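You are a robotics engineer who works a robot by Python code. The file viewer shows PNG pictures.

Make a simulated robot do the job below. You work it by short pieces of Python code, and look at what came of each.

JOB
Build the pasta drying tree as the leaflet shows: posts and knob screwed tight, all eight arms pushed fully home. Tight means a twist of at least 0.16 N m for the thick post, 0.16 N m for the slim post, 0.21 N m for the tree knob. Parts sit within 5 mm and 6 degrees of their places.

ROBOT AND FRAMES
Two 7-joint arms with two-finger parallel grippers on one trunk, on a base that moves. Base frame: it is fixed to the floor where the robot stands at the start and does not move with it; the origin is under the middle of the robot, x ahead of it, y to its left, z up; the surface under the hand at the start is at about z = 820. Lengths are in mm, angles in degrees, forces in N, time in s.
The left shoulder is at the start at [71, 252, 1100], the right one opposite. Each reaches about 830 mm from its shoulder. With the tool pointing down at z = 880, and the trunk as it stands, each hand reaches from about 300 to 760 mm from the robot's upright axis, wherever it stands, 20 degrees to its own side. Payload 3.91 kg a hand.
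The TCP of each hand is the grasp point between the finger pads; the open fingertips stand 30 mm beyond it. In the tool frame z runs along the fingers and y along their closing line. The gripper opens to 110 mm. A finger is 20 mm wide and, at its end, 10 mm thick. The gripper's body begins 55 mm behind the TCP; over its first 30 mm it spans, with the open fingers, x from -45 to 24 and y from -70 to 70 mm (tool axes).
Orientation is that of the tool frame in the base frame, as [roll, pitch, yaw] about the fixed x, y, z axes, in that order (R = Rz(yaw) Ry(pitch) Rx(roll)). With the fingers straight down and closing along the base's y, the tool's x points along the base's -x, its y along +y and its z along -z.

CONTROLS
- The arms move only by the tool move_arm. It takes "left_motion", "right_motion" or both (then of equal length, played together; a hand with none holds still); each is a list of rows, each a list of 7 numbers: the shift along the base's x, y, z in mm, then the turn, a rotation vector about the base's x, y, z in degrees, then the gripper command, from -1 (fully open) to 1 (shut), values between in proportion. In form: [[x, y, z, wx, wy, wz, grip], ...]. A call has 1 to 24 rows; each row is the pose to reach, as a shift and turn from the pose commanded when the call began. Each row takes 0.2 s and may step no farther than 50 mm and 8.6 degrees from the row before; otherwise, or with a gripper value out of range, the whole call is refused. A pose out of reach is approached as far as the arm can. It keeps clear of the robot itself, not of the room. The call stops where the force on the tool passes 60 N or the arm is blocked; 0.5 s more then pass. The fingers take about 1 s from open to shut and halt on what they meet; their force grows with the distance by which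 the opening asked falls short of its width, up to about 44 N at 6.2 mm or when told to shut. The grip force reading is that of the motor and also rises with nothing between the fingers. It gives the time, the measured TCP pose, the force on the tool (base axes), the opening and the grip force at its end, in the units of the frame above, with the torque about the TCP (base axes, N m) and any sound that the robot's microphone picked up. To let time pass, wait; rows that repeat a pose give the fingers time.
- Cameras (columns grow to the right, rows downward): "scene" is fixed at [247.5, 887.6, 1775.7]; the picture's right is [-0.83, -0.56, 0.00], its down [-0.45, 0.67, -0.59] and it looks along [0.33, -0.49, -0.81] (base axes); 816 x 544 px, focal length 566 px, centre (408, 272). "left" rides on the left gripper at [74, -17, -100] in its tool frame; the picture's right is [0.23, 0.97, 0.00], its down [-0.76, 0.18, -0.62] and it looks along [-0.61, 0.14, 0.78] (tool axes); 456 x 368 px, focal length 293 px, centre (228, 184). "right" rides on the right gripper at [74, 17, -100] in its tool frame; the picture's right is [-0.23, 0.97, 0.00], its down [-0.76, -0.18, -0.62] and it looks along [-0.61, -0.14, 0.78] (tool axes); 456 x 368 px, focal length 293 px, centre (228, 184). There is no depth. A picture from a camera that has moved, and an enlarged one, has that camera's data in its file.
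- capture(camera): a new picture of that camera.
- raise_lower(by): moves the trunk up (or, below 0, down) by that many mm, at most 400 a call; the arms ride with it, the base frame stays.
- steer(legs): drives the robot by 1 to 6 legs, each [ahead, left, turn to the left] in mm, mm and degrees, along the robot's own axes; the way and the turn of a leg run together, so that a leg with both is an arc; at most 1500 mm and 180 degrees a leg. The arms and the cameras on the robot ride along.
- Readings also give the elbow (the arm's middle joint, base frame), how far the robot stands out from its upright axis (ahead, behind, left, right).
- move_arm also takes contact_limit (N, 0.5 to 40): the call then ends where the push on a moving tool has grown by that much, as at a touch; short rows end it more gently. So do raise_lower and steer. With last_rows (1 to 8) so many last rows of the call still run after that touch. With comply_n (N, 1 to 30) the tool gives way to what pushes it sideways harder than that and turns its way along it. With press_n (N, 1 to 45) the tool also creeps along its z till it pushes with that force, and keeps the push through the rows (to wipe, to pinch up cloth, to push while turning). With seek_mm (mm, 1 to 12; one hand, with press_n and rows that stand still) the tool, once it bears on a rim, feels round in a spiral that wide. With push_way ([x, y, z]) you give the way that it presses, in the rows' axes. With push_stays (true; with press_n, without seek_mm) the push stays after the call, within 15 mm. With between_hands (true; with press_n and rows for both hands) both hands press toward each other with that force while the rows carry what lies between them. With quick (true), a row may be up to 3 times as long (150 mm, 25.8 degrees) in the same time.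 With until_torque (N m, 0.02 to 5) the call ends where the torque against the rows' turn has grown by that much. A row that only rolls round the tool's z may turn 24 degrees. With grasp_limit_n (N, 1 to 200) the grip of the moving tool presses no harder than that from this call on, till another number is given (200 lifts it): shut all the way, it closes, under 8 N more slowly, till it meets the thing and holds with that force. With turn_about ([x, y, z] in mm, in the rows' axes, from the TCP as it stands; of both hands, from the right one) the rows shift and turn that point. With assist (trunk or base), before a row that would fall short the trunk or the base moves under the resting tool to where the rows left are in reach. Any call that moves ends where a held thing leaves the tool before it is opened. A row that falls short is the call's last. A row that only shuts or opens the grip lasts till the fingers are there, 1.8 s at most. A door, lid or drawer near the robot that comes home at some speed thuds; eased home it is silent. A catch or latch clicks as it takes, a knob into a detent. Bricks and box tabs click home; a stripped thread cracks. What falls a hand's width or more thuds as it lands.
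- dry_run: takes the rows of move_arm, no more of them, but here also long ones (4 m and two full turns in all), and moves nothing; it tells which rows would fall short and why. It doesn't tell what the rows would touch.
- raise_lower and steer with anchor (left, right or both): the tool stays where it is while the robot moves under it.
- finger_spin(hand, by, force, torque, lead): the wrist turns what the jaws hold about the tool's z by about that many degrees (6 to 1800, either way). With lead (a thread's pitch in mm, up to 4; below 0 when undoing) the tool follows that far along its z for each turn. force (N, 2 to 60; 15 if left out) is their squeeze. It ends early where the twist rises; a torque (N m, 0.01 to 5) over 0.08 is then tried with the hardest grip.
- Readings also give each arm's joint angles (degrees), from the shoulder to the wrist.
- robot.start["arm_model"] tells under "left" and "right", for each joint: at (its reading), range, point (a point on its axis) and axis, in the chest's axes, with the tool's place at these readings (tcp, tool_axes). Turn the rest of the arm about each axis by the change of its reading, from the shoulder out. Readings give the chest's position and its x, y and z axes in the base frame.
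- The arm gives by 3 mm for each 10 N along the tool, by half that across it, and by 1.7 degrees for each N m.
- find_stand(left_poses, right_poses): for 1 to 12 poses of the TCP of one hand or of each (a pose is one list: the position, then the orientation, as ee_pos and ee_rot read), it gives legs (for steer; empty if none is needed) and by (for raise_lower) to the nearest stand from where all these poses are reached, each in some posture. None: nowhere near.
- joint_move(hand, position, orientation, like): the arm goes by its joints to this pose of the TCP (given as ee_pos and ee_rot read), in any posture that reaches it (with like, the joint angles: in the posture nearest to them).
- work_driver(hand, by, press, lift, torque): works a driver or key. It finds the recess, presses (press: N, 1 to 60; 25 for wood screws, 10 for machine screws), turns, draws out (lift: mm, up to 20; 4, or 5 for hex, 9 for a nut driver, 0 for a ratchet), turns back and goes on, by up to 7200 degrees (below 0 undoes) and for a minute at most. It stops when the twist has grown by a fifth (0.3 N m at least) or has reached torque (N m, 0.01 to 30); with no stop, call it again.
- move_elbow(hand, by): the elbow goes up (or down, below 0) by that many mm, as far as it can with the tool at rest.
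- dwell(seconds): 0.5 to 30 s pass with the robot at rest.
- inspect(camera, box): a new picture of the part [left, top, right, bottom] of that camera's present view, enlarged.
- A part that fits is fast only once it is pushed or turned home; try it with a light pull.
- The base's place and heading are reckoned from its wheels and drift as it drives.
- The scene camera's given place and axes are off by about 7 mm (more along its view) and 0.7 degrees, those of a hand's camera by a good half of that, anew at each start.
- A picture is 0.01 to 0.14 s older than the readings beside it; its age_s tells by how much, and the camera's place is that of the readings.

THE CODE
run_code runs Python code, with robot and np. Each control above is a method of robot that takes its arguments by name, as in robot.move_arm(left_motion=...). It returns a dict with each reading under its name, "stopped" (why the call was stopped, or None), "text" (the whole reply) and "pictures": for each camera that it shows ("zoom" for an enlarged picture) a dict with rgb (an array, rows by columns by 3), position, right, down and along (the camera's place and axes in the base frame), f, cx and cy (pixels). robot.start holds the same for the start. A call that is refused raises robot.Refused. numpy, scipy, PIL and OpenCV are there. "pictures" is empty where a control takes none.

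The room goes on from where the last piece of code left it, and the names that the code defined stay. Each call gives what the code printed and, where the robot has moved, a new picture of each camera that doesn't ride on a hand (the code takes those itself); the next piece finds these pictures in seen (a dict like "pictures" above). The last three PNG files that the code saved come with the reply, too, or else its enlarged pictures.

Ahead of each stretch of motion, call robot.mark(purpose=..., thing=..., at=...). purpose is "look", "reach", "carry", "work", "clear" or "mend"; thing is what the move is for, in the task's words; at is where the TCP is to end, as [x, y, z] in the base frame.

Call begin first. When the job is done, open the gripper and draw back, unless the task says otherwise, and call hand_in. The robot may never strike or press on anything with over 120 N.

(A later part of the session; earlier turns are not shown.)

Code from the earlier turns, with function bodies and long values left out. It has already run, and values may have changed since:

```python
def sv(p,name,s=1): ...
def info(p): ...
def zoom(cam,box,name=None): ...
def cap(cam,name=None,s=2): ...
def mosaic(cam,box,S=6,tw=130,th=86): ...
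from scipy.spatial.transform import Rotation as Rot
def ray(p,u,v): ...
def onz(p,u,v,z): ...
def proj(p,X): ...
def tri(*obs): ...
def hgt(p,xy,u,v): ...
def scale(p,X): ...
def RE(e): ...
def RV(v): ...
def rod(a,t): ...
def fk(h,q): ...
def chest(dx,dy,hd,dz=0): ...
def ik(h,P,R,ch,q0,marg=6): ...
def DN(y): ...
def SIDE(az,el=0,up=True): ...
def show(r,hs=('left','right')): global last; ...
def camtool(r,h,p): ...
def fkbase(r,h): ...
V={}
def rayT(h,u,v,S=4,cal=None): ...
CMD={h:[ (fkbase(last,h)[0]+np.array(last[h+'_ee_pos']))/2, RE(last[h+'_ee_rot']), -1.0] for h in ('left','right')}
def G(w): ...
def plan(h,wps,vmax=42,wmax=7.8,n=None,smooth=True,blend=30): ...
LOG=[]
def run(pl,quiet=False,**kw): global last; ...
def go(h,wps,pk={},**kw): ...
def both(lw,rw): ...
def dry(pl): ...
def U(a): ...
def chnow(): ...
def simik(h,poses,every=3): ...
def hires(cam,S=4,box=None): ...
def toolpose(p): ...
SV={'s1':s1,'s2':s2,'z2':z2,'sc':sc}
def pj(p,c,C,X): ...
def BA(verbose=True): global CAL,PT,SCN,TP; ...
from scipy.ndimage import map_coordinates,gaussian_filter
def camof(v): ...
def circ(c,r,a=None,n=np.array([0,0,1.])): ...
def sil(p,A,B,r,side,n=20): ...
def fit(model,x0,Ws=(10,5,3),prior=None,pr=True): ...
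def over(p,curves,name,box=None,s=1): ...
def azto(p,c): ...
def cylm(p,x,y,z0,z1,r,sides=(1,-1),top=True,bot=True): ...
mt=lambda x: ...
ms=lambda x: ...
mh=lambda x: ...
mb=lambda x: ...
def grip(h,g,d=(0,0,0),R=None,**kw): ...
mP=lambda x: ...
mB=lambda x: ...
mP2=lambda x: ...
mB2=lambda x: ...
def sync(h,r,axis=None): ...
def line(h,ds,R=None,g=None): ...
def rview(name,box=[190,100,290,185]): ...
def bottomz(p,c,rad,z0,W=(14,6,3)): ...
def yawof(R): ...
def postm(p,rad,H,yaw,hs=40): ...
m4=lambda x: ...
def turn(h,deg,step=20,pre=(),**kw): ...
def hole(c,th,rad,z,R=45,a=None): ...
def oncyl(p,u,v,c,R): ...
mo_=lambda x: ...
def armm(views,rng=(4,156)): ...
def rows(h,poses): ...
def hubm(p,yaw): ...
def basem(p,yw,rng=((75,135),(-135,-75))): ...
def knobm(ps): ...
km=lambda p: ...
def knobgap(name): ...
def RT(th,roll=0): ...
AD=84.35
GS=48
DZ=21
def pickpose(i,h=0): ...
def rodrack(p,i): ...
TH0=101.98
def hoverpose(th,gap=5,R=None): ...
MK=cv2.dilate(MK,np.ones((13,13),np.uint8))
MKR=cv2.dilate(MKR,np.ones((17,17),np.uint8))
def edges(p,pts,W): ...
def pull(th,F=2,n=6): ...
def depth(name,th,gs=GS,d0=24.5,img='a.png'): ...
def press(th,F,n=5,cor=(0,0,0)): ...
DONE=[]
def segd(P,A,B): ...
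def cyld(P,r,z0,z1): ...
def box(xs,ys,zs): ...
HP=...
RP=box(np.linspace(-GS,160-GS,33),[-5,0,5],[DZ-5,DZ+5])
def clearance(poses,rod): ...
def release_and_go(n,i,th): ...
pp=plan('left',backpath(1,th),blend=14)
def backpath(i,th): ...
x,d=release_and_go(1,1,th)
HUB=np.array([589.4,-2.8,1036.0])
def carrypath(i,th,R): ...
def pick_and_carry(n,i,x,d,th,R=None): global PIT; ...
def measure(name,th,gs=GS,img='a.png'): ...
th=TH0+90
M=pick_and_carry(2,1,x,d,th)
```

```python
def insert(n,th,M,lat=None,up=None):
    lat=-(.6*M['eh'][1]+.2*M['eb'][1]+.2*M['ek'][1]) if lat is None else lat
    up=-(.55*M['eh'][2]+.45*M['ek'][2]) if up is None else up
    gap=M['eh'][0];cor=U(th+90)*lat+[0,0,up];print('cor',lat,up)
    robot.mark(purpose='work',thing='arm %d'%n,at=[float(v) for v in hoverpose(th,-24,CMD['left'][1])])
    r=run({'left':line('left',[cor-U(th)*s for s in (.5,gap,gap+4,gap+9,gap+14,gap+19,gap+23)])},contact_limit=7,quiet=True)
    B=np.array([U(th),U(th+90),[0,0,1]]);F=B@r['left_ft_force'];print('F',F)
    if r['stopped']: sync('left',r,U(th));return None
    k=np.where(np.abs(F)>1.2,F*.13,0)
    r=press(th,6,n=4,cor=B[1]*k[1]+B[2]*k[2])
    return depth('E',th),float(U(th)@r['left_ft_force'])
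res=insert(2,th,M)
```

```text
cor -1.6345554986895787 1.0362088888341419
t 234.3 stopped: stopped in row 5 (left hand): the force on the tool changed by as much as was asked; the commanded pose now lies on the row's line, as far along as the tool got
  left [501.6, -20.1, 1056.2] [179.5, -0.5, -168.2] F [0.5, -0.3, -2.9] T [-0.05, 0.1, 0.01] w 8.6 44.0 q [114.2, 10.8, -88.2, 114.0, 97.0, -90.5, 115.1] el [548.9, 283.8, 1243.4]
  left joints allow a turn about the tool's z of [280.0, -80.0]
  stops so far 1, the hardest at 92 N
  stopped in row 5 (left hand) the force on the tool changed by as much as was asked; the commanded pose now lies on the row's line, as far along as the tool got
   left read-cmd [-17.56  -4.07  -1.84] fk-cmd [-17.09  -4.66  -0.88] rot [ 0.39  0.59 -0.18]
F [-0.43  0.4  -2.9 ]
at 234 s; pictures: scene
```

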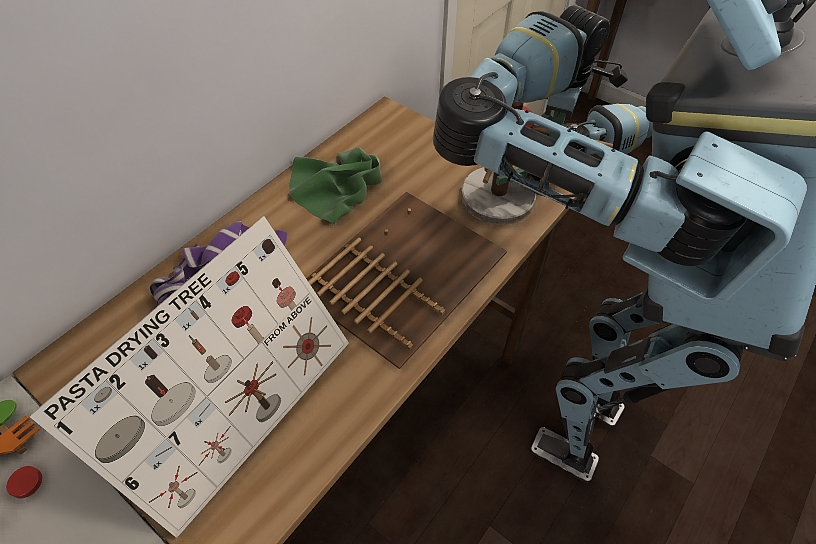

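```python
V['D']=hires('left',box=[0,0,330,250]);M2=measure('D',th)
def rodedge(name):
    p=camof(name);o=[]
    for v in (30,250,450):
        u0=1029-(v/510)*124;u1=1147-(v/500)*151;row=[]
        for u in (u0,u1):
            pr=gaussian_filter(p['rgb'][v-1:v+2,int(u)-12:int(u)+13].astype(float).mean(0),(1,0),order=(1,0));g=np.linalg.norm(pr,axis=1);i=np.clip(g.argmax(),1,23)
            row.append(int(u)-12+i+.5*(g[i-1]-g[i+1])/(g[i-1]-2*g[i]+g[i+1]))
        o.append(row)
    return np.array(o).ravel()
print(rodedge('C'),rodedge('D'))
depth('E',th,d0=4,img='b.png')
```

```text
fit [20.75 -0.  ] n 78 med 0.24
fit [588.99  -2.37 843.9 ] n 167 med 0.42
fit [ 589.55   -2.86 1036.35] n 49 med 0.23
rod dir err (lat,up deg) [-0.19  0.38]
tip-hole (radial,lateral,up): by base [-4.18 -0.18 -0.77] by hub [-3.73 -0.78 -0.72] by pose [-3.87 -0.69 -0.37]
[1024.34 1139.86  969.45 1073.06  919.19 1012.41] [1024.79 1143.8   969.63 1073.19  919.24 1012.6 ]
depth by camera 2.22 hub lat,up,turn [ 0.64 -0.55 -0.31]
at 234 s; pictures: a.png, b.png
```

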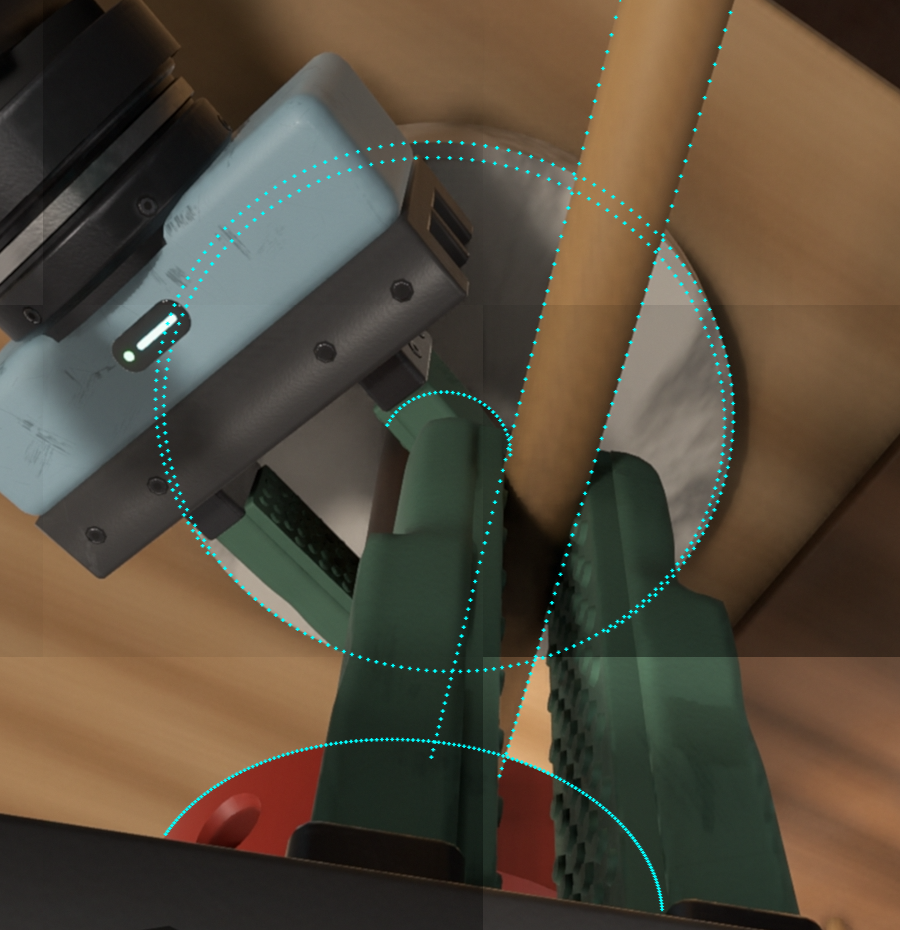

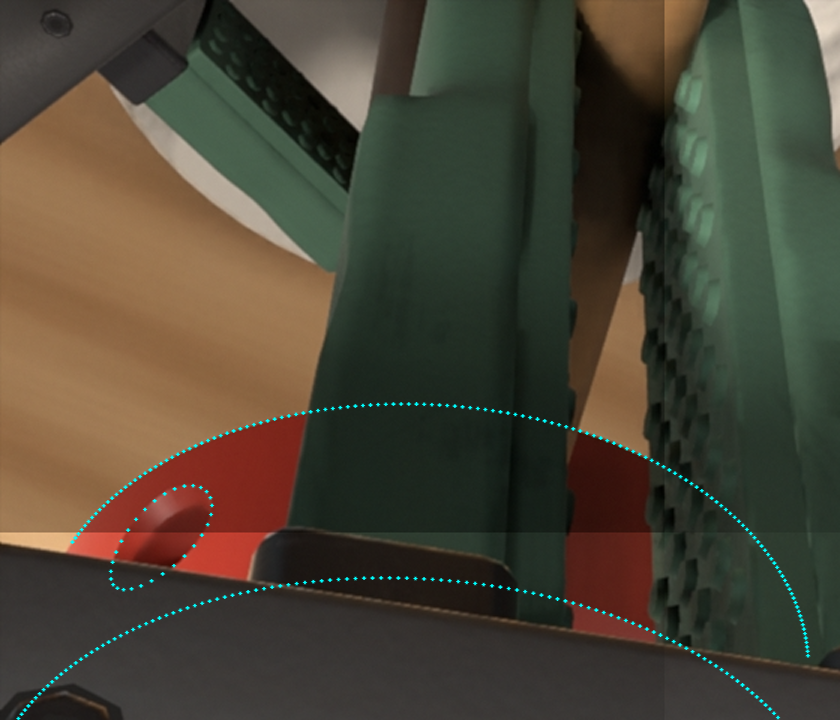

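```python
def feed(th,cor,ss,R=None,lim=8):
    r=run({'left':line('left',[np.array(cor)-U(th)*s for s in ss],R=R)},contact_limit=lim,quiet=True)
    B=np.array([U(th),U(th+90),[0,0,1]]);F=B@r['left_ft_force'];print('F',F,'T',B@r['left_ft_torque'])
    if r['stopped']: sync('left',r,U(th));depth('E',th,d0=45+GS-(CMD['left'][0]+CMD['left'][1][:,2]*DZ-HUB)@U(th)-1);return None
    k=np.where(np.abs(F)>1.2,F*.13,0)
    r=press(th,6,n=4,cor=B[1]*k[1]+B[2]*k[2])
    return depth('E',th),float(U(th)@r['left_ft_force'])
res=feed(th,U(th+90)*.35+[0,0,-.7],(.3,3,7,12,17,20.5))
```

```text
left read-cmd [-1.42 -1.17 -1.44] fk-cmd [-1.02 -1.91 -0.32] rot [0.2  0.04 0.02]
F [ 0.39 -2.02 -0.3 ] T [-0.02 -0.06  0.04]
t 236.9 stopped: None
  left [525.8, -16.3, 1056.3] [179.9, -0.2, -168.2] F [-5.5, -0.2, -2.8] T [-0.02, 0.22, 0.01] w 8.6 44.1 q [113.8, 12.0, -88.3, 111.0, 96.3, -90.8, 111.0] el [545.7, 291.4, 1237.5]
  right [590.0, -2.8, 905.4] [-12.9, -89.6, -104.8] F [1.1, 1.0, 0.3] T [-0.09, 0.12, -0.13] w 36.5 44.0 q [35.4, 33.3, -55.8, 108.0, -49.0, 6.6, -98.4] el [314.4, -415.9, 934.0]
  left_mean force [-1.08, 0.12, -1.72]
  right_mean force [-0.26, -0.5, 0.11]
  left joints allow a turn about the tool's z of [280.0, -60.0]
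  stops so far 1, the hardest at 92 N
force (radial,lat,up) [ 5.42 -0.95 -2.8 ] depth by pose 27.188650821934345
depth by camera 24.65 hub lat,up,turn [-0.14 -0.04 -0.32]
at 237 s; pictures: scene, a.png
```

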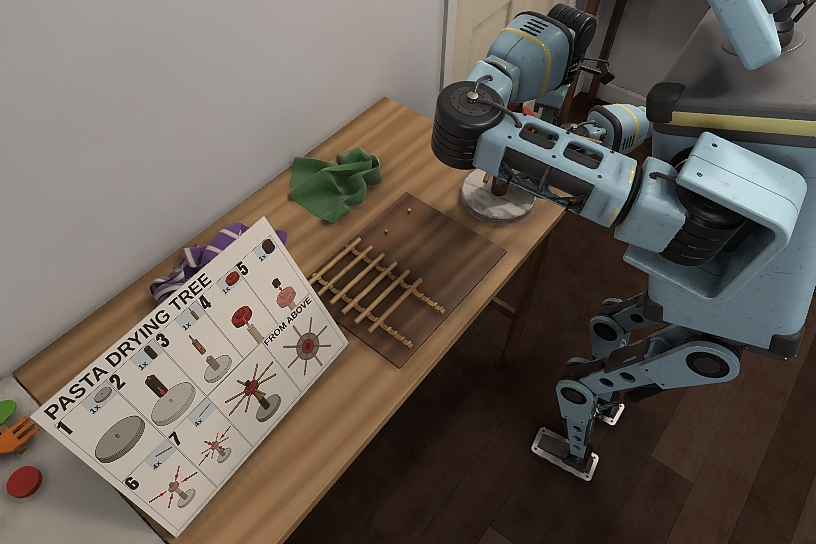

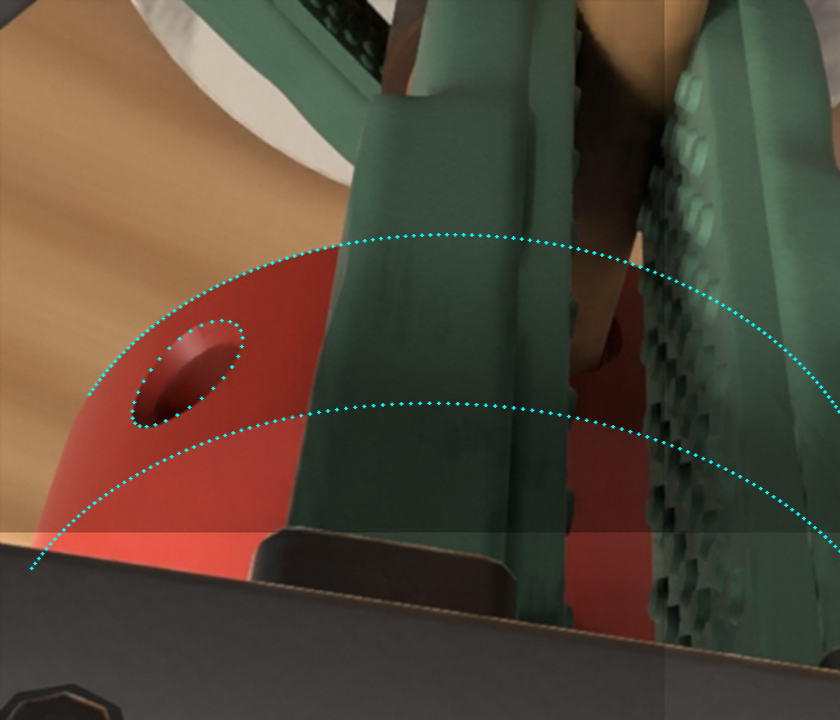

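```python
x,d=release_and_go(2,2,th)
SV['t2']=zoom('scene',[420,60,600,200],'a.png')
HUB[2]=1035.4
sav=[c.copy() if hasattr(c,'copy') else c for c in CMD['left']]
th=TH0-180;R=RT(th,18)
CMD['left'][0]=CMD['left'][0]+d;pp=plan('left',carrypath(2,th,R),blend=14);print(clearance(pp,True));CMD['left']=sav
dry({'left':pp+[(pp[-1][0]-U(th)*32,R,1)]});simik('left',pp);print(R[:,2])
```

```text
left read-cmd [ 1.5  -1.25 -1.04] fk-cmd [-0.47 -1.72 -0.35] rot [ 0.02  0.41 -0.08]
clear [5, 15, 27, 22, 22, 21, 30, 58, 51, 48, 54, 70, 85, 84, 95, 119, 116, 106]
t 242.0 stopped: None
  left [607.9, 355.5, 888.6] [179.9, -0.3, 84.6] F [-0.2, -0.1, 0.4] T [0.01, 0.02, 0.03] w 23.5 0.0 q [88.7, 65.2, -88.1, 107.9, 76.7, -77.5, -51.3] el [371.0, 541.7, 1152.2]
  left joints allow a turn about the tool's z of [120.0, -220.0]
  stops so far 1, the hardest at 92 N
   left read-cmd [ 2.45 -1.58  0.8 ] fk-cmd [ 2.21 -1.68  0.85] rot [ 0.29 -0.13  0.25]
t 242.0 stopped: None
  right [589.9, -2.8, 905.3] [-1.5, -89.7, -115.9] F [-0.8, 0.4, -0.8] T [0.1, 0.03, -0.14] w 36.5 43.7 q [35.4, 33.4, -55.8, 108.1, -49.1, 6.6, -98.5] el [314.4, -415.9, 934.0]
  left joints allow a turn about the tool's z of [120.0, -220.0]
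  stops so far 1, the hardest at 92 N
fit [600.54 307.9  842.81  84.37] n 82 med 0.39
to grasp [ -2.32   0.41 -25.  ]
[43, 53, 68, 82, 97, 87, 81, 65, 51, 49, 52, 60, 63, 41, 27, 18, 16, 15, 13, 14, 17, 17, 20, 26, 5, 5]
27 every row is in reach
0 [ 88.  66. -88. 108.  77. -77. -52.] 0.0 el [ 369.  543. 1151.] wr [ 603.  357. 1073.]
3 [ 98.  66. -83. 115.  85. -90. -63.] 0.0 el [ 377.  542. 1183.] wr [ 601.  330. 1179.]
6 [ 109.   60.  -77.  116.   96. -101.  -79.] 0.0 el [ 407.  525. 1214.] wr [ 599.  292. 1278.]
9 [ 112.   45.  -76.  113.   99. -104.  -88.] 0.0 el [ 469.  467. 1229.] wr [ 601.  199. 1306.]
12 [ 114.   29.  -76.  106.  100. -105. -101.] 0.0 el [ 518.  386. 1246.] wr [ 604.  101. 1329.]
15 [ 116.   17.  -77.  101.   96. -106. -118.] 0.0 el [ 538.  322. 1257.] wr [ 592.   28. 1331.]
18 [ 118.    8.  -80.   96.   91. -105. -137.] 0.0 el [ 543.  268. 1266.] wr [ 574.  -34. 1327.]
21 [ 119.   -1.  -82.   91.   86. -103. -156.] 0.0 el [ 540.  217. 1275.] wr [ 555.  -88. 1320.]
24 [ 115.   -4.  -88.   90.   79.  -96. -164.] 0.0 el [ 542.  196. 1246.] wr [ 546. -112. 1256.]
25 [ 113.   -4.  -90.   91.   78.  -95. -164.] 0.0 el [ 543.  196. 1235.] wr [ 546. -112. 1236.]
[ 0.3   0.06 -0.95]
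at 242 s; pictures: scene, b.png, a.png
```

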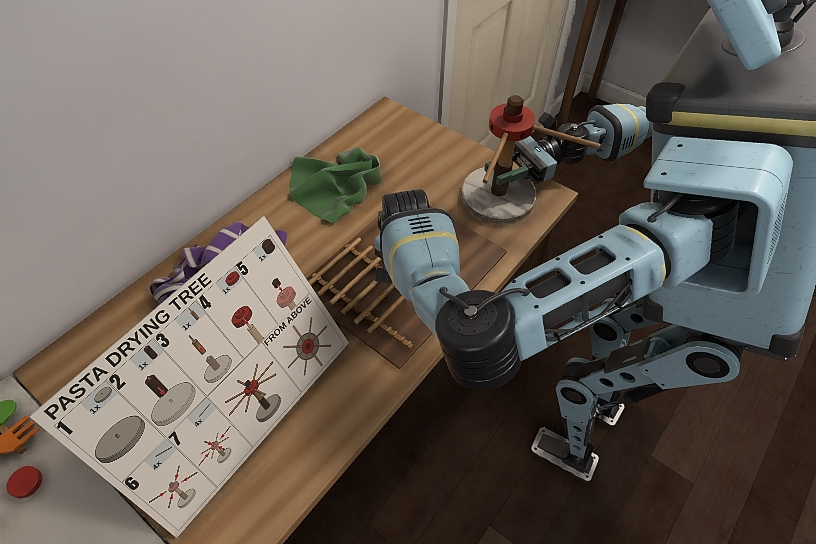

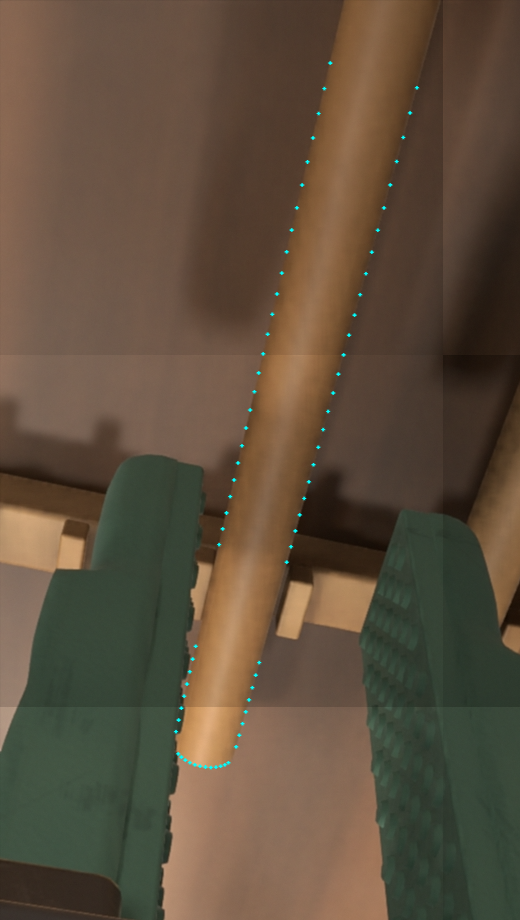

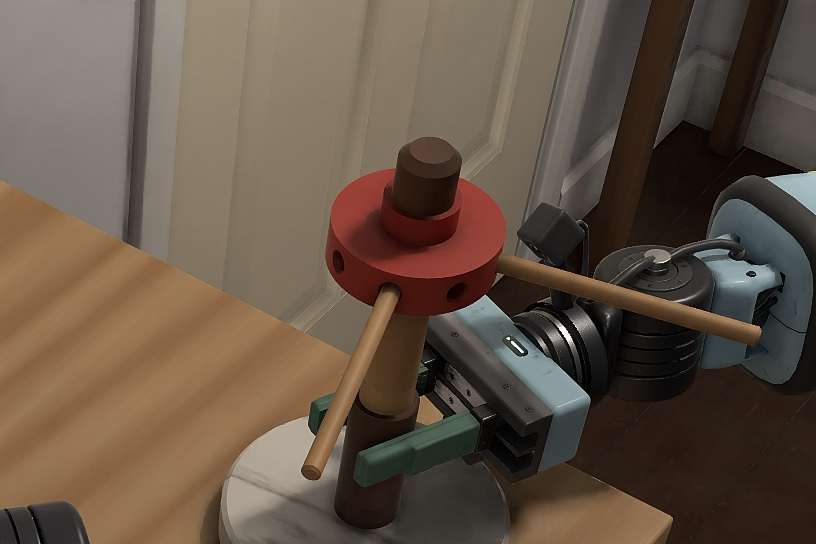

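```python
CMD['left'][0]=CMD['left'][0]+[1.7,-1.5,.2]
import inspect as _i
def measure(name,th,gs=GS,img='a.png'):
    p=camof(name);p['sm']=gaussian_filter(p['rgb'].astype(np.float32),(1,1,0));pr=dict(p);p['mask']=MKR;pr['mask']=MK
    def rodpts(x):
        c=p['P']+p['R']@np.array([0,x[0],x[1]]);d=p['R']@np.array([1,np.radians(x[2]),np.radians(x[3])]);return c,d/np.linalg.norm(d)
    def mr(x):
        c,d=rodpts([0,x[0],x[1],PIT]);return [(pr,sil(pr,c-d*38,c+d*62,5,s,70)) for s in (1,-1)]
    xr=fit(mr,[DZ,0],Ws=(10,5,2))
    mb=lambda x:[(p,circ(x,82,np.r_[0:360:2])),(p,circ(x-[0,0,3],85,th+np.r_[-130:130:2])),(p,circ(x,19,th+np.r_[-80:80:5]))]
    xb=fit(mb,[HUB[0],HUB[1],843.6],Ws=(5,3,2))
    zh=.5*(xb[2]+191.9)+.5*HUB[2]
    mh=lambda x:[(p,circ(x[:3]-[0,0,12],44.95,th+np.r_[-70:70:1.]))]
    xh=fit(mh,np.array([xb[0],xb[1],zh])-U(th),Ws=(10,5,3),prior=np.array([1.5,1,.1]))
    c,d=rodpts([0,xr[0],0,PIT]);tip=c-d*gs;B=np.array([U(th),U(th+90),[0,0,1]])
    eb=B@(tip-(xb+[0,0,191.9]))-[45,0,0];eh=B@(tip-xh[:3])-[45,0,0];ek=B@(tip-HUB)-[45,0,0]
    print('rod dir err (lat,up deg)',np.degrees((B@d)[1:]))
    print('tip-hole (radial,lateral,up): by base',eb,'by hub',eh,'by pose',ek)
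    over(p,[c for q,c in mr(xr)+mb(xb)+mh(xh)],img,[400,50,1300,980],1)
    return dict(xr=xr,xb=xb,xh=xh,eb=eb,eh=eh,ek=ek,dir=np.degrees((B@d)[1:]),B=B)
M=pick_and_carry(3,2,x,d,th,R)
```

```text
left read-cmd [-0.44  0.21 -0.8 ] fk-cmd [-0.72 -1.02 -2.99] rot [ 0.29 -0.13  0.23]
t 243.9 stopped: None
  left [604.0, 355.0, 863.0] [179.9, -0.3, 84.6] F [1.0, -0.4, -0.4] T [-0.02, -0.02, 0.01] w 8.4 43.8 q [87.1, 64.4, -90.7, 106.3, 74.9, -73.9, -51.1] el [375.5, 537.9, 1148.9]
  left_mean force [0.07, -0.15, 0.07]
  right_mean force [-0.48, -0.52, -0.29]
  left joints allow a turn about the tool's z of [120.0, -220.0]
  stops so far 1, the hardest at 92 N
   left read-cmd [-0.84 -0.99 -0.  ] fk-cmd [-0.21 -0.45 -1.65] rot [ 0.29 -0.13  0.23]
clear [43, 53, 68, 81, 97, 87, 81, 65, 51, 49, 52, 60, 63, 41, 27, 18, 16, 15, 13, 14, 17, 17, 20, 26, 5, 5]
every row is in reach
t 250.0 stopped: None
  left [602.6, -99.9, 1053.3] [-162.1, -0.2, -77.8] F [0.5, -0.7, -0.3] T [0.02, 0.0, 0.02] w 8.4 43.9 q [116.7, -4.2, -93.4, 91.1, 81.1, -91.0, -162.6] el [541.4, 194.5, 1254.6]
  left joints allow a turn about the tool's z of [10.0, -340.0]
  stops so far 1, the hardest at 92 N
   left read-cmd [-0.79  0.11 -2.07] fk-cmd [-1.62  0.31  0.06] rot [-0.22  0.06  0.22]
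t 250.0 stopped: None
  right [589.9, -2.8, 905.3] [-1.2, -89.7, -116.4] F [-0.7, -0.1, 0.4] T [0.06, 0.03, -0.18] w 36.5 44.1 q [35.3, 33.4, -55.8, 108.0, -49.1, 6.7, -98.4] el [312.9, -415.7, 932.1]
  left joints allow a turn about the tool's z of [10.0, -340.0]
  stops so far 1, the hardest at 92 N
fit [20.55  0.06] n 78 med 0.24
fit [589.94  -2.99 843.04] n 153 med 0.31
fit [ 590.47   -2.26 1035.17] n 48 med 0.23
rod dir err (lat,up deg) [ 0.25 -0.09]
tip-hole (radial,lateral,up): by base [ 4.52 -1.5   0.42] by hub [ 5.13 -2.18  0.19] by pose [ 4.82 -1.02 -0.04]
at 250 s; pictures: scene, a.png
```

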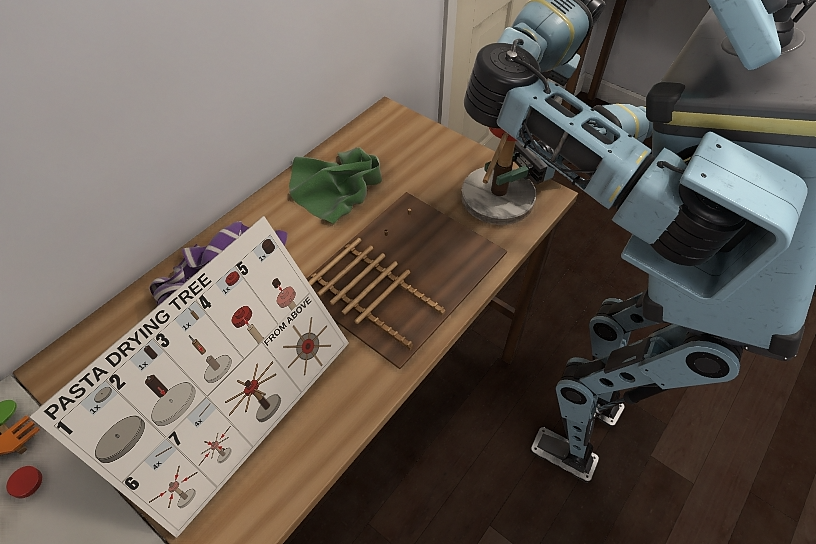

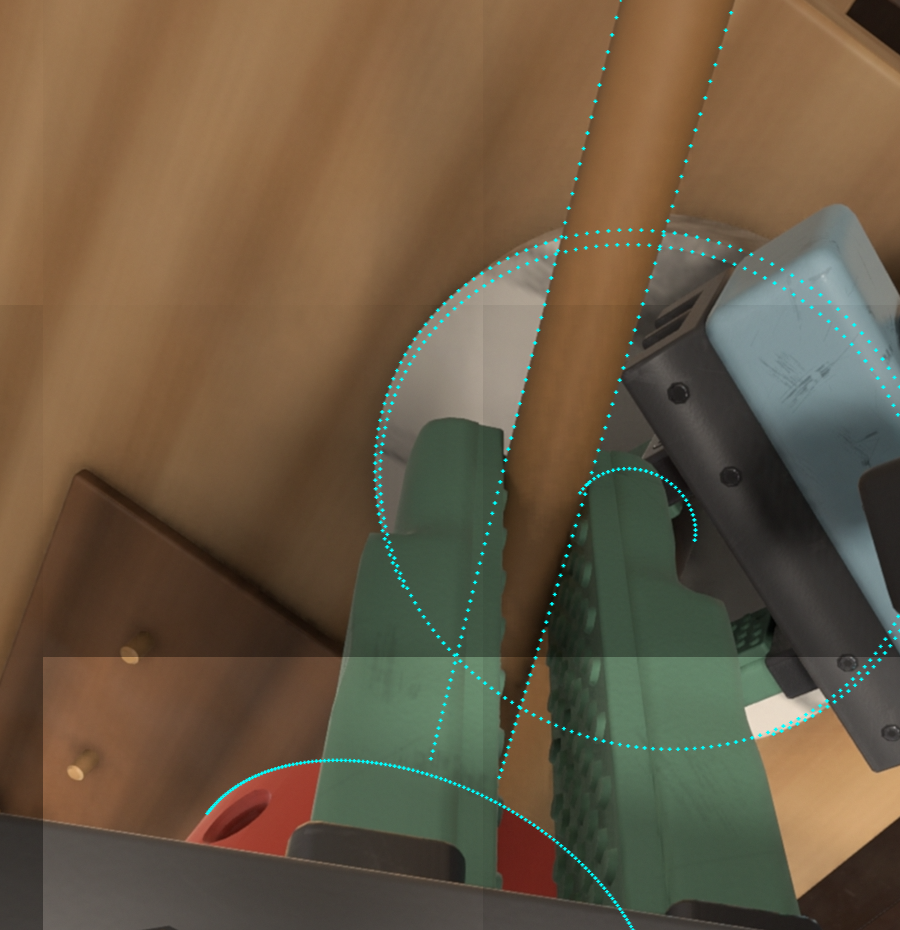

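```python
def insert(n,th,M,lat=None,up=None):
    lat=-(.6*M['eh'][1]+.2*M['eb'][1]+.2*M['ek'][1]) if lat is None else lat
    up=-M['eh'][2] if up is None else up
    gap=M['eh'][0];cor=U(th+90)*lat+[0,0,up];print('cor',lat,up)
    robot.mark(purpose='work',thing='arm %d'%n,at=[float(v) for v in hoverpose(th,-24,CMD['left'][1])])
    return feed(th,cor,(.5,gap,gap+4,gap+9,gap+14,gap+19,gap+23.5))
res=insert(3,th,M)
```

```text
cor 1.808941481004772 -0.19261035963359063
   left read-cmd [-1.62 -0.77 -0.28] fk-cmd [ 0.53 -0.05  0.32] rot [-0.26  0.25  0.22]
F [-0.13  0.33 -0.3 ] T [ 0.   -0.04  0.02]
t 252.8 stopped: None
  left [598.2, -70.0, 1055.6] [-162.1, -0.4, -78.1] F [0.6, -5.0, -0.5] T [-0.12, 0.0, 0.0] w 8.4 44.1 q [117.7, 1.2, -94.0, 98.1, 81.5, -90.4, -160.9] el [543.3, 227.3, 1258.0]
  right [589.9, -2.7, 905.3] [2.6, -89.7, -120.2] F [-2.4, 0.1, 0.5] T [-0.33, 0.03, 0.27] w 36.5 43.8 q [35.7, 33.5, -56.1, 108.2, -49.1, 6.4, -98.3] el [318.9, -415.7, 933.3]
  left_mean force [-0.45, -2.02, -0.37]
  right_mean force [0.19, 0.85, 0.44]
  left joints allow a turn about the tool's z of [10.0, -340.0]
  stops so far 1, the hardest at 92 N
force (radial,lat,up) [ 5.02 -0.45 -0.5 ] depth by pose 25.436126459303765
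depth by camera 25.03 hub lat,up,turn [-0.18  1.11 -0.64]
at 253 s; pictures: scene, a.png
```

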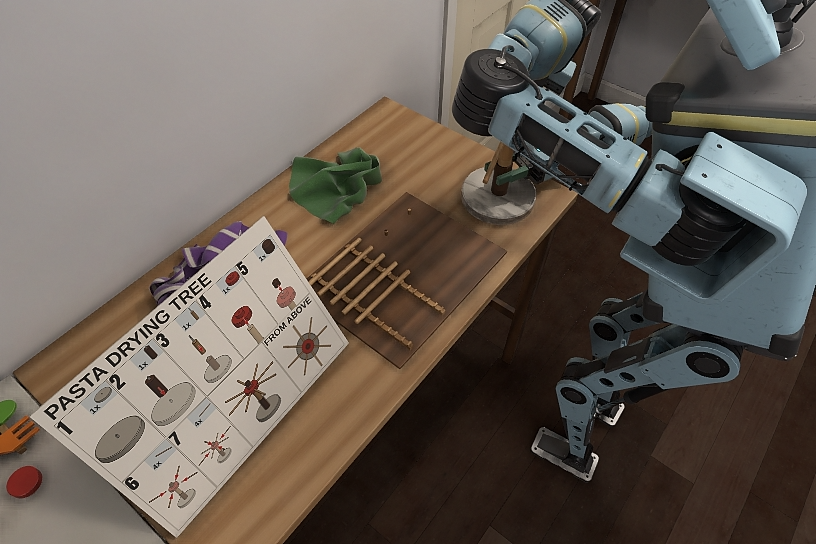

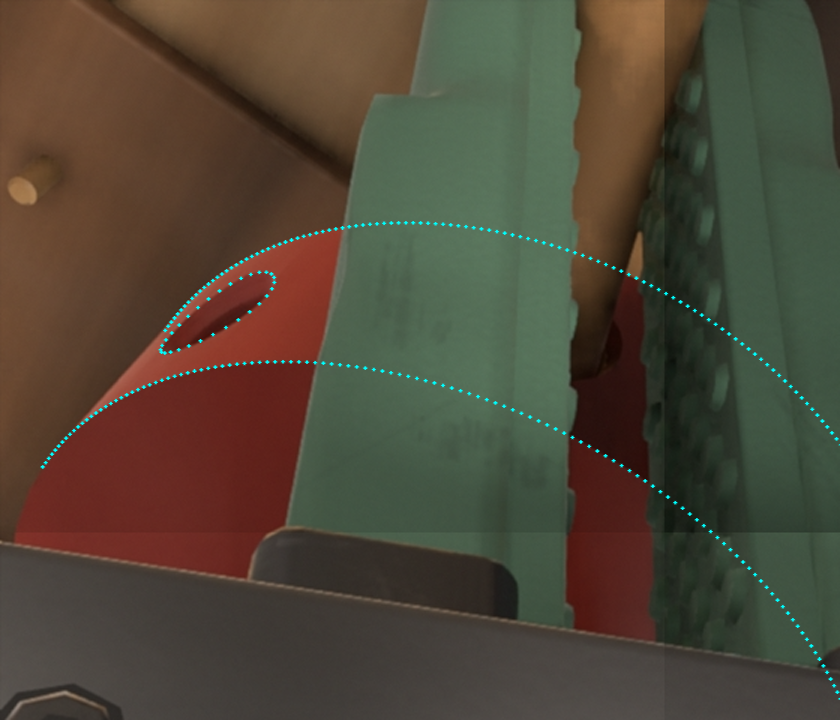

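```python
x,d=release_and_go(3,3,th)
SV['t3']=zoom('scene',[420,40,620,200],'a.png')
```

```text
left read-cmd [-0.65 -0.44  0.42] fk-cmd [-1.82 -0.12  0.31] rot [-0.41  0.02 -0.08]
clear [5, 14, 29, 28, 26, 22, 22, 22, 22, 25, 43, 63, 63, 64, 67, 72, 82, 97, 111, 114, 114, 118, 118, 109, 91, 81]
t 260.3 stopped: None
  left [638.9, 355.2, 886.5] [179.9, -0.3, 84.4] F [-1.2, 0.5, -0.4] T [-0.02, -0.02, -0.03] w 23.5 0.0 q [99.7, 60.8, -100.9, 101.0, 81.6, -72.7, -53.7] el [398.1, 529.1, 1171.9]
  left joints allow a turn about the tool's z of [110.0, -220.0]
  stops so far 1, the hardest at 92 N
   left read-cmd [ 0.12  1.33 -1.3 ] fk-cmd [-1.29  1.64 -0.2 ] rot [ 0.29 -0.13  0.05]
t 260.3 stopped: None
  right [589.8, -2.8, 905.3] [-7.2, -89.7, -110.3] F [-2.3, 0.1, 1.1] T [0.08, 0.07, 0.05] w 36.5 44.4 q [35.7, 33.5, -56.1, 108.2, -49.1, 6.5, -98.2] el [317.2, -416.1, 933.1]
  left joints allow a turn about the tool's z of [110.0, -220.0]
  stops so far 1, the hardest at 92 N
fit [633.29 305.2  842.97  84.5 ] n 82 med 0.21
to grasp [ -0.43  -2.09 -23.35]
at 260 s; pictures: scene, b.png, a.png
```

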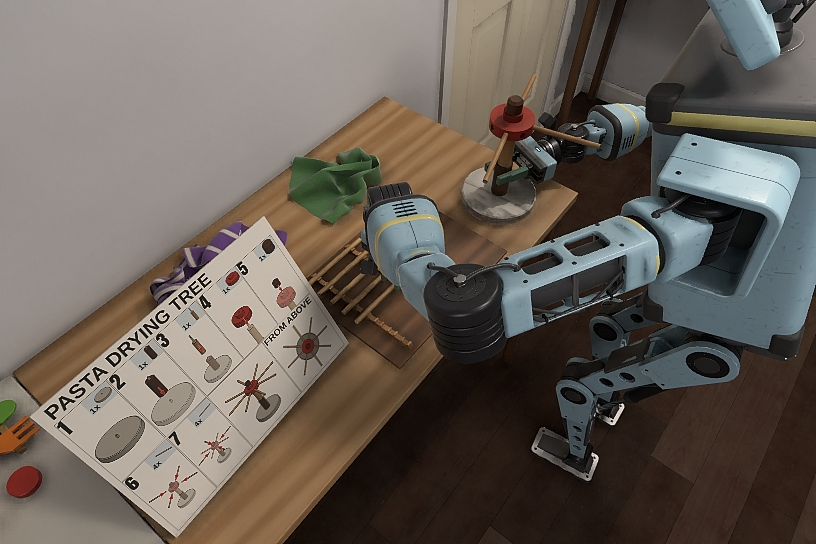

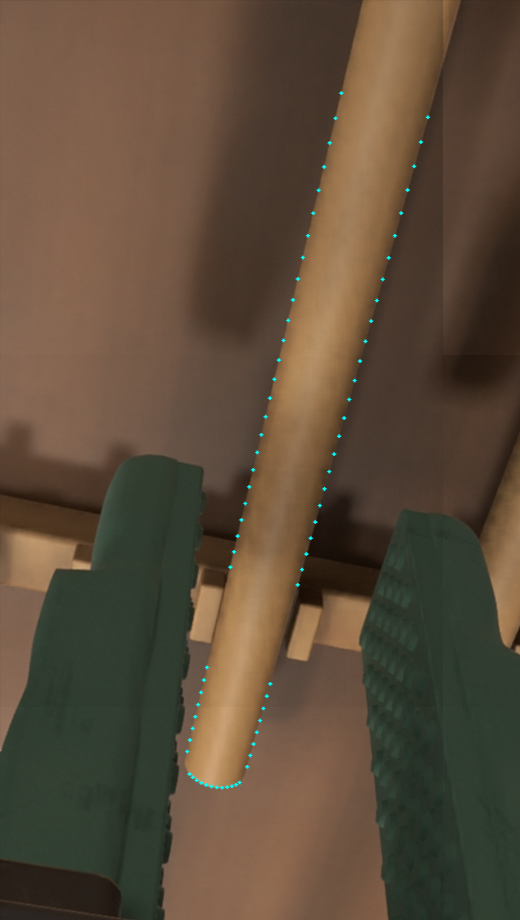

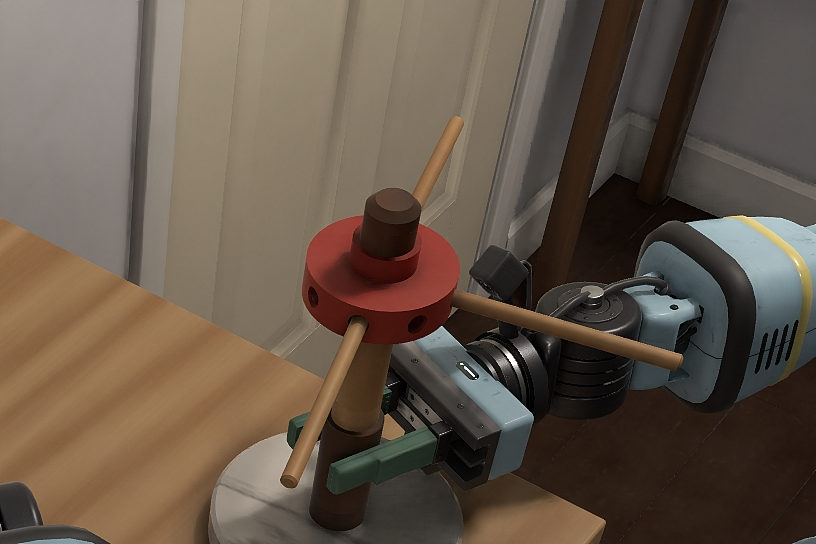

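```python
def resync(n=2,k=.7):
    e=np.mean([(l[2]+l[3])/2-l[1] for l in [l for l in LOG if l[0]=='left'][-n:]],0)*k;CMD['left'][0]=CMD['left'][0]+e;print('resync',e)
resync();th=TH0-90
M=pick_and_carry(4,3,x,d,th)
```

```text
resync [-0.64  0.42 -0.13]
   left read-cmd [-1.42  3.2  -0.02] fk-cmd [-1.59  1.59  0.72] rot [ 0.4  -0.04 -0.2 ]
t 262.1 stopped: None
  left [636.5, 355.5, 864.3] [179.9, -0.3, 84.5] F [1.3, -0.3, -0.6] T [-0.04, 0.0, 0.04] w 8.4 44.1 q [97.1, 59.7, -101.3, 99.5, 80.0, -70.3, -53.4] el [403.7, 523.8, 1161.0]
  left_mean force [0.54, -0.03, -0.12]
  right_mean force [-0.39, 0.13, -0.03]
  left joints allow a turn about the tool's z of [120.0, -220.0]
  stops so far 1, the hardest at 92 N
   left read-cmd [-1.22  3.3  -0.02] fk-cmd [-0.95  1.88  0.69] rot [ 0.29 -0.13 -0.  ]
clear [35, 38, 53, 74, 96, 90, 76, 67, 67, 69, 61, 45, 35, 30, 7, 4]
every row is in reach
t 265.8 stopped: None
  left [684.5, 17.6, 1055.1] [179.8, -0.1, 12.0] F [0.2, 0.0, -0.3] T [0.02, 0.0, -0.02] w 8.4 44.1 q [113.4, 12.6, -90.1, 81.2, 94.6, -91.4, -99.3] el [545.0, 290.5, 1234.3]
  left joints allow a turn about the tool's z of [70.0, -270.0]
  stops so far 1, the hardest at 92 N
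   left read-cmd [-0.77  0.06 -1.3 ] fk-cmd [-1.09  1.09  0.09] rot [-0.17 -0.14  0.02]
t 265.8 stopped: None
  right [589.8, -2.7, 905.3] [-1.8, -89.8, -115.9] F [0.3, 1.9, -0.8] T [0.12, -0.01, -0.1] w 36.5 43.8 q [35.8, 33.6, -56.1, 108.3, -49.1, 6.5, -98.2] el [318.1, -416.7, 931.9]
  left joints allow a turn about the tool's z of [70.0, -270.0]
  stops so far 1, the hardest at 92 N
fit [21.97 -0.13] n 78 med 0.24
fit [589.55  -3.05 842.77] n 230 med 0.24
fit [ 589.09   -3.29 1035.03] n 38 med 0.2
rod dir err (lat,up deg) [ 0.05 -0.27]
tip-hole (radial,lateral,up): by base [ 4.45  0.61 -0.84] by hub [ 4.96  0.75 -1.2 ] by pose [ 4.55  0.34 -1.57]
at 266 s; pictures: scene, a.png
```

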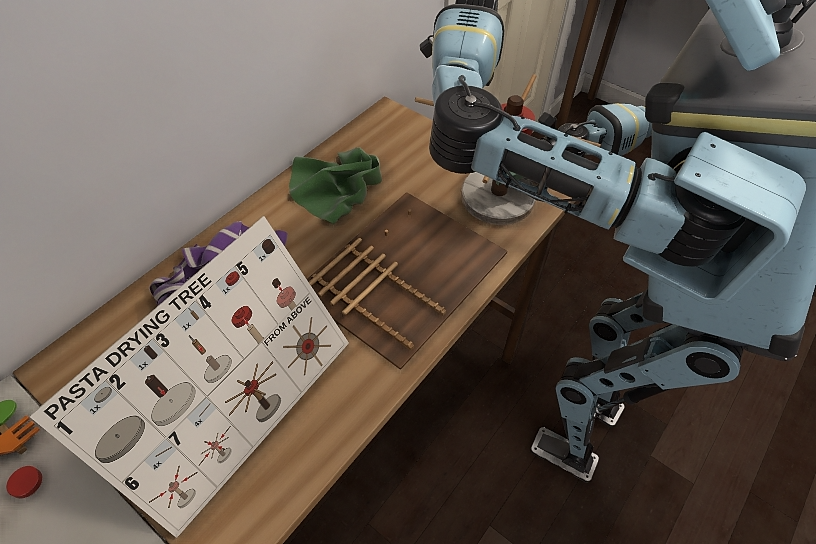

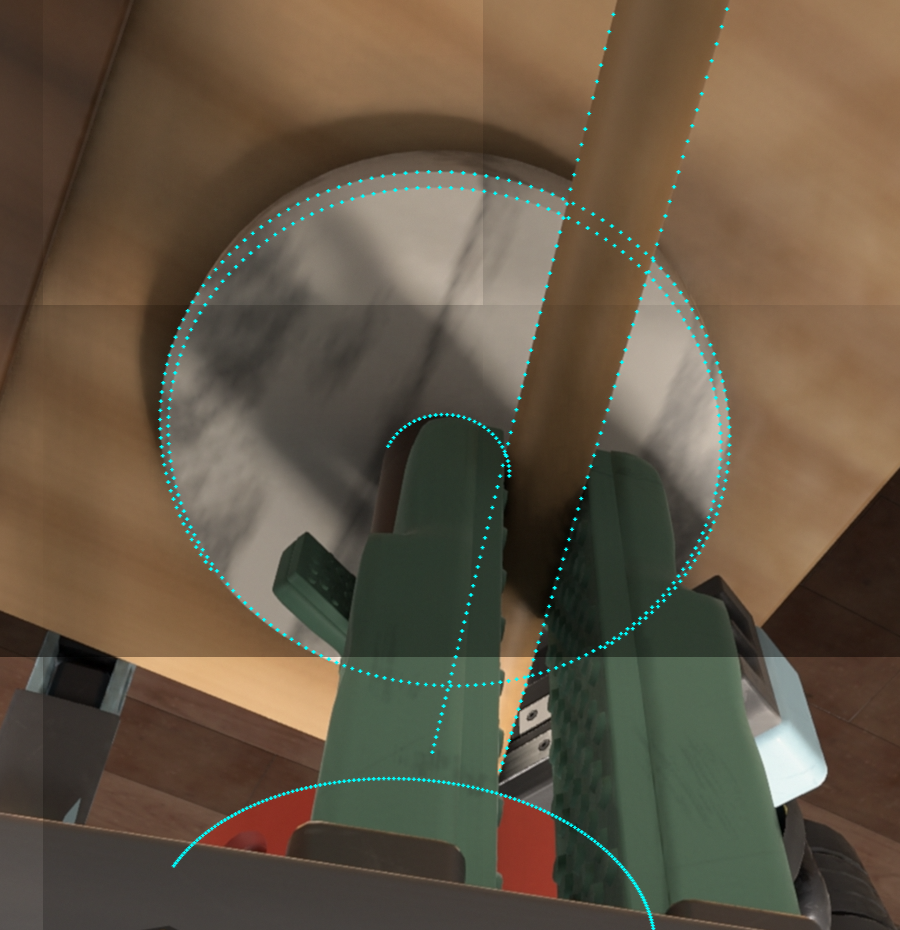

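```python
M['eh'][0]-=1.5
res=insert(4,th,M,up=1.0)
```

```text
cor -0.6415548598742934 1.0
   left read-cmd [ 0.27  0.08 -0.2 ] fk-cmd [-0.46  1.16  0.25] rot [-0.17 -0.14  0.02]
F [ 0.08 -0.12 -0.7 ] T [0.02 0.03 0.  ]
t 268.5 stopped: None
  left [655.9, 11.5, 1058.5] [179.8, -0.3, 12.2] F [6.0, -0.2, 0.6] T [-0.02, -0.13, 0.01] w 8.4 43.8 q [113.5, 13.7, -89.4, 88.1, 94.5, -91.6, -93.2] el [543.1, 301.6, 1233.2]
  right [589.8, -2.7, 905.3] [8.3, -89.6, -125.9] F [-1.0, 0.3, -0.2] T [0.26, -0.28, 0.3] w 36.5 44.5 q [35.7, 33.6, -56.0, 108.3, -49.2, 6.5, -98.3] el [317.4, -416.7, 933.3]
  left_mean force [3.15, -0.54, 0.32]
  right_mean force [-1.66, 0.27, 0.68]
  left joints allow a turn about the tool's z of [70.0, -290.0]
  stops so far 1, the hardest at 92 N
force (radial,lat,up) [ 5.83 -1.44  0.6 ] depth by pose 25.001645101560484
depth by camera 23.86 hub lat,up,turn [ 0.17 -0.67 -0.98]
at 269 s; pictures: scene, a.png
```

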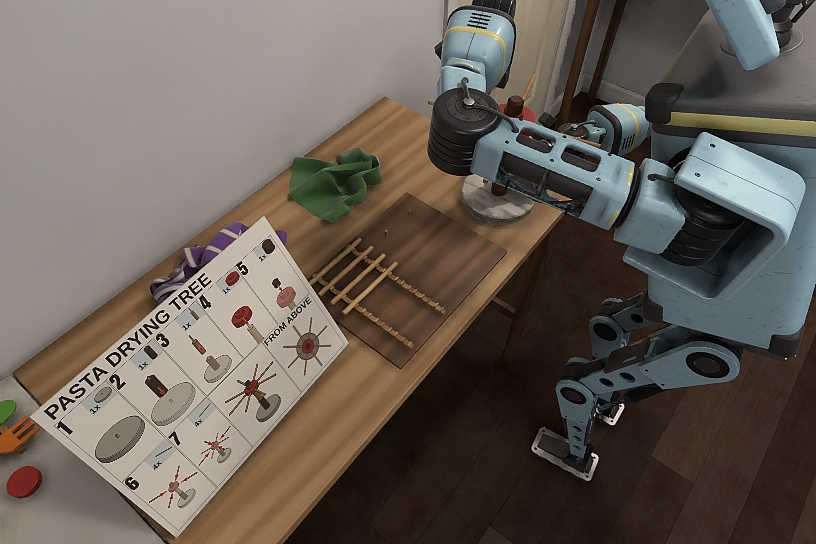

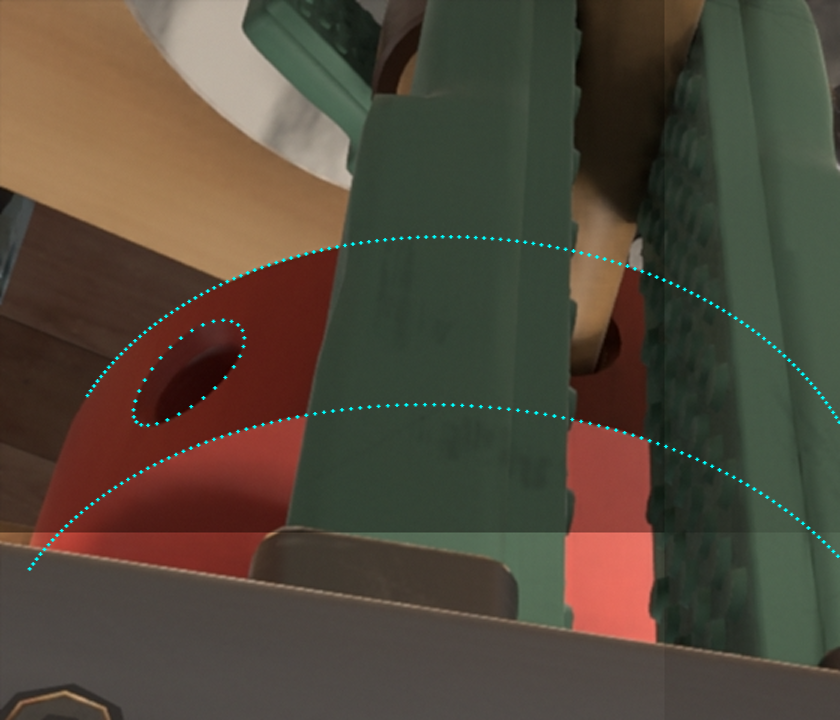

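```python
x,d=release_and_go(4,4,th)
SV['t4']=zoom('scene',[420,40,620,200],'a.png')
def treefit(name,ths,img=None,c0=None):
    p=camof(name);a=azto(p,HUB)
    mh=lambda x:[(p,circ(x+[0,0,12],45,np.r_[0:360:3])),(p,circ(x-[0,0,12],45,a+np.r_[-80:80:3])),(p,circ(x+[0,0,56],11,np.r_[0:360:10]))]
    c=fit(mh,HUB if c0 is None else c0,Ws=(10,5,2),prior=np.array([5,5,.3]));cs=[c for q,c in mh(c)]
    for t in ths:
        def m(x):
            d=U(t+x[0])*np.cos(np.radians(x[2]))+[0,0,np.sin(np.radians(x[2]))];A=c+U(t)*40;B=A+d*(x[1]-40)
            w=p['position']-B;e1=np.cross([0,0,1.],d);e1/=np.linalg.norm(e1);a0=np.degrees(np.arctan2(w@np.cross(d,e1),w@e1))+(180 if w@d>0 else 0)
            return [(p,sil(p,A+d*25,B-d*3,5,s,30)) for s in (1,-1)]+[(p,circ(B-d*.5,4.5,a0+np.r_[-50:51:10],n=d))]
        x=fit(m,[0,180.5,-1],Ws=(8,4,2),prior=np.array([2,10,.1]),pr=False);print(round(t),'turn, tip radius, pitch',x);cs+=[c for q,c in m(x)]
    if img: over(p,cs,img,s=2)
treefit('t4',DONE,'a.png')
```

```text
left read-cmd [-0.05  0.81  1.  ] fk-cmd [-0.68  1.24 -0.36] rot [-0.13 -0.34  0.22]
clear [6, 14, 28, 49, 79, 82, 84, 93, 109, 120, 118, 107, 85, 67, 60]
t 273.4 stopped: None
  left [670.3, 351.9, 887.6] [179.9, -0.1, 84.2] F [0.0, -0.2, -0.1] T [-0.01, 0.03, 0.04] w 23.4 0.1 q [98.9, 56.3, -98.4, 93.5, 83.2, -73.9, -57.3] el [418.0, 513.1, 1167.4]
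  left joints allow a turn about the tool's z of [110.0, -230.0]
  stops so far 1, the hardest at 92 N
   left read-cmd [-2.14  1.24 -0.2 ] fk-cmd [-3.11  2.27 -0.82] rot [ 0.09 -0.11 -0.15]
t 273.4 stopped: None
  right [589.8, -2.8, 905.3] [-8.5, -89.6, -108.9] F [1.2, -0.6, -0.1] T [-0.03, -0.15, 0.66] w 36.5 43.5 q [36.0, 33.7, -56.3, 108.5, -49.1, 6.3, -98.0] el [318.5, -419.5, 933.2]
  left joints allow a turn about the tool's z of [110.0, -230.0]
  stops so far 1, the hardest at 92 N
fit [664.94 302.24 841.77  83.72] n 80 med 1.15
to grasp [  0.14  -2.46 -24.85]
fit [ 590.8    -4.83 1033.54] n 202 med 0.07
102 turn, tip radius, pitch [ -0.16 182.88  -1.  ]
192 turn, tip radius, pitch [ -2.56 181.04  -1.  ]
-78 turn, tip radius, pitch [ -1.47 174.12  -1.  ]
12 turn, tip radius, pitch [  2.16 179.73  -1.  ]
at 273 s; pictures: scene, b.png, a.png
```

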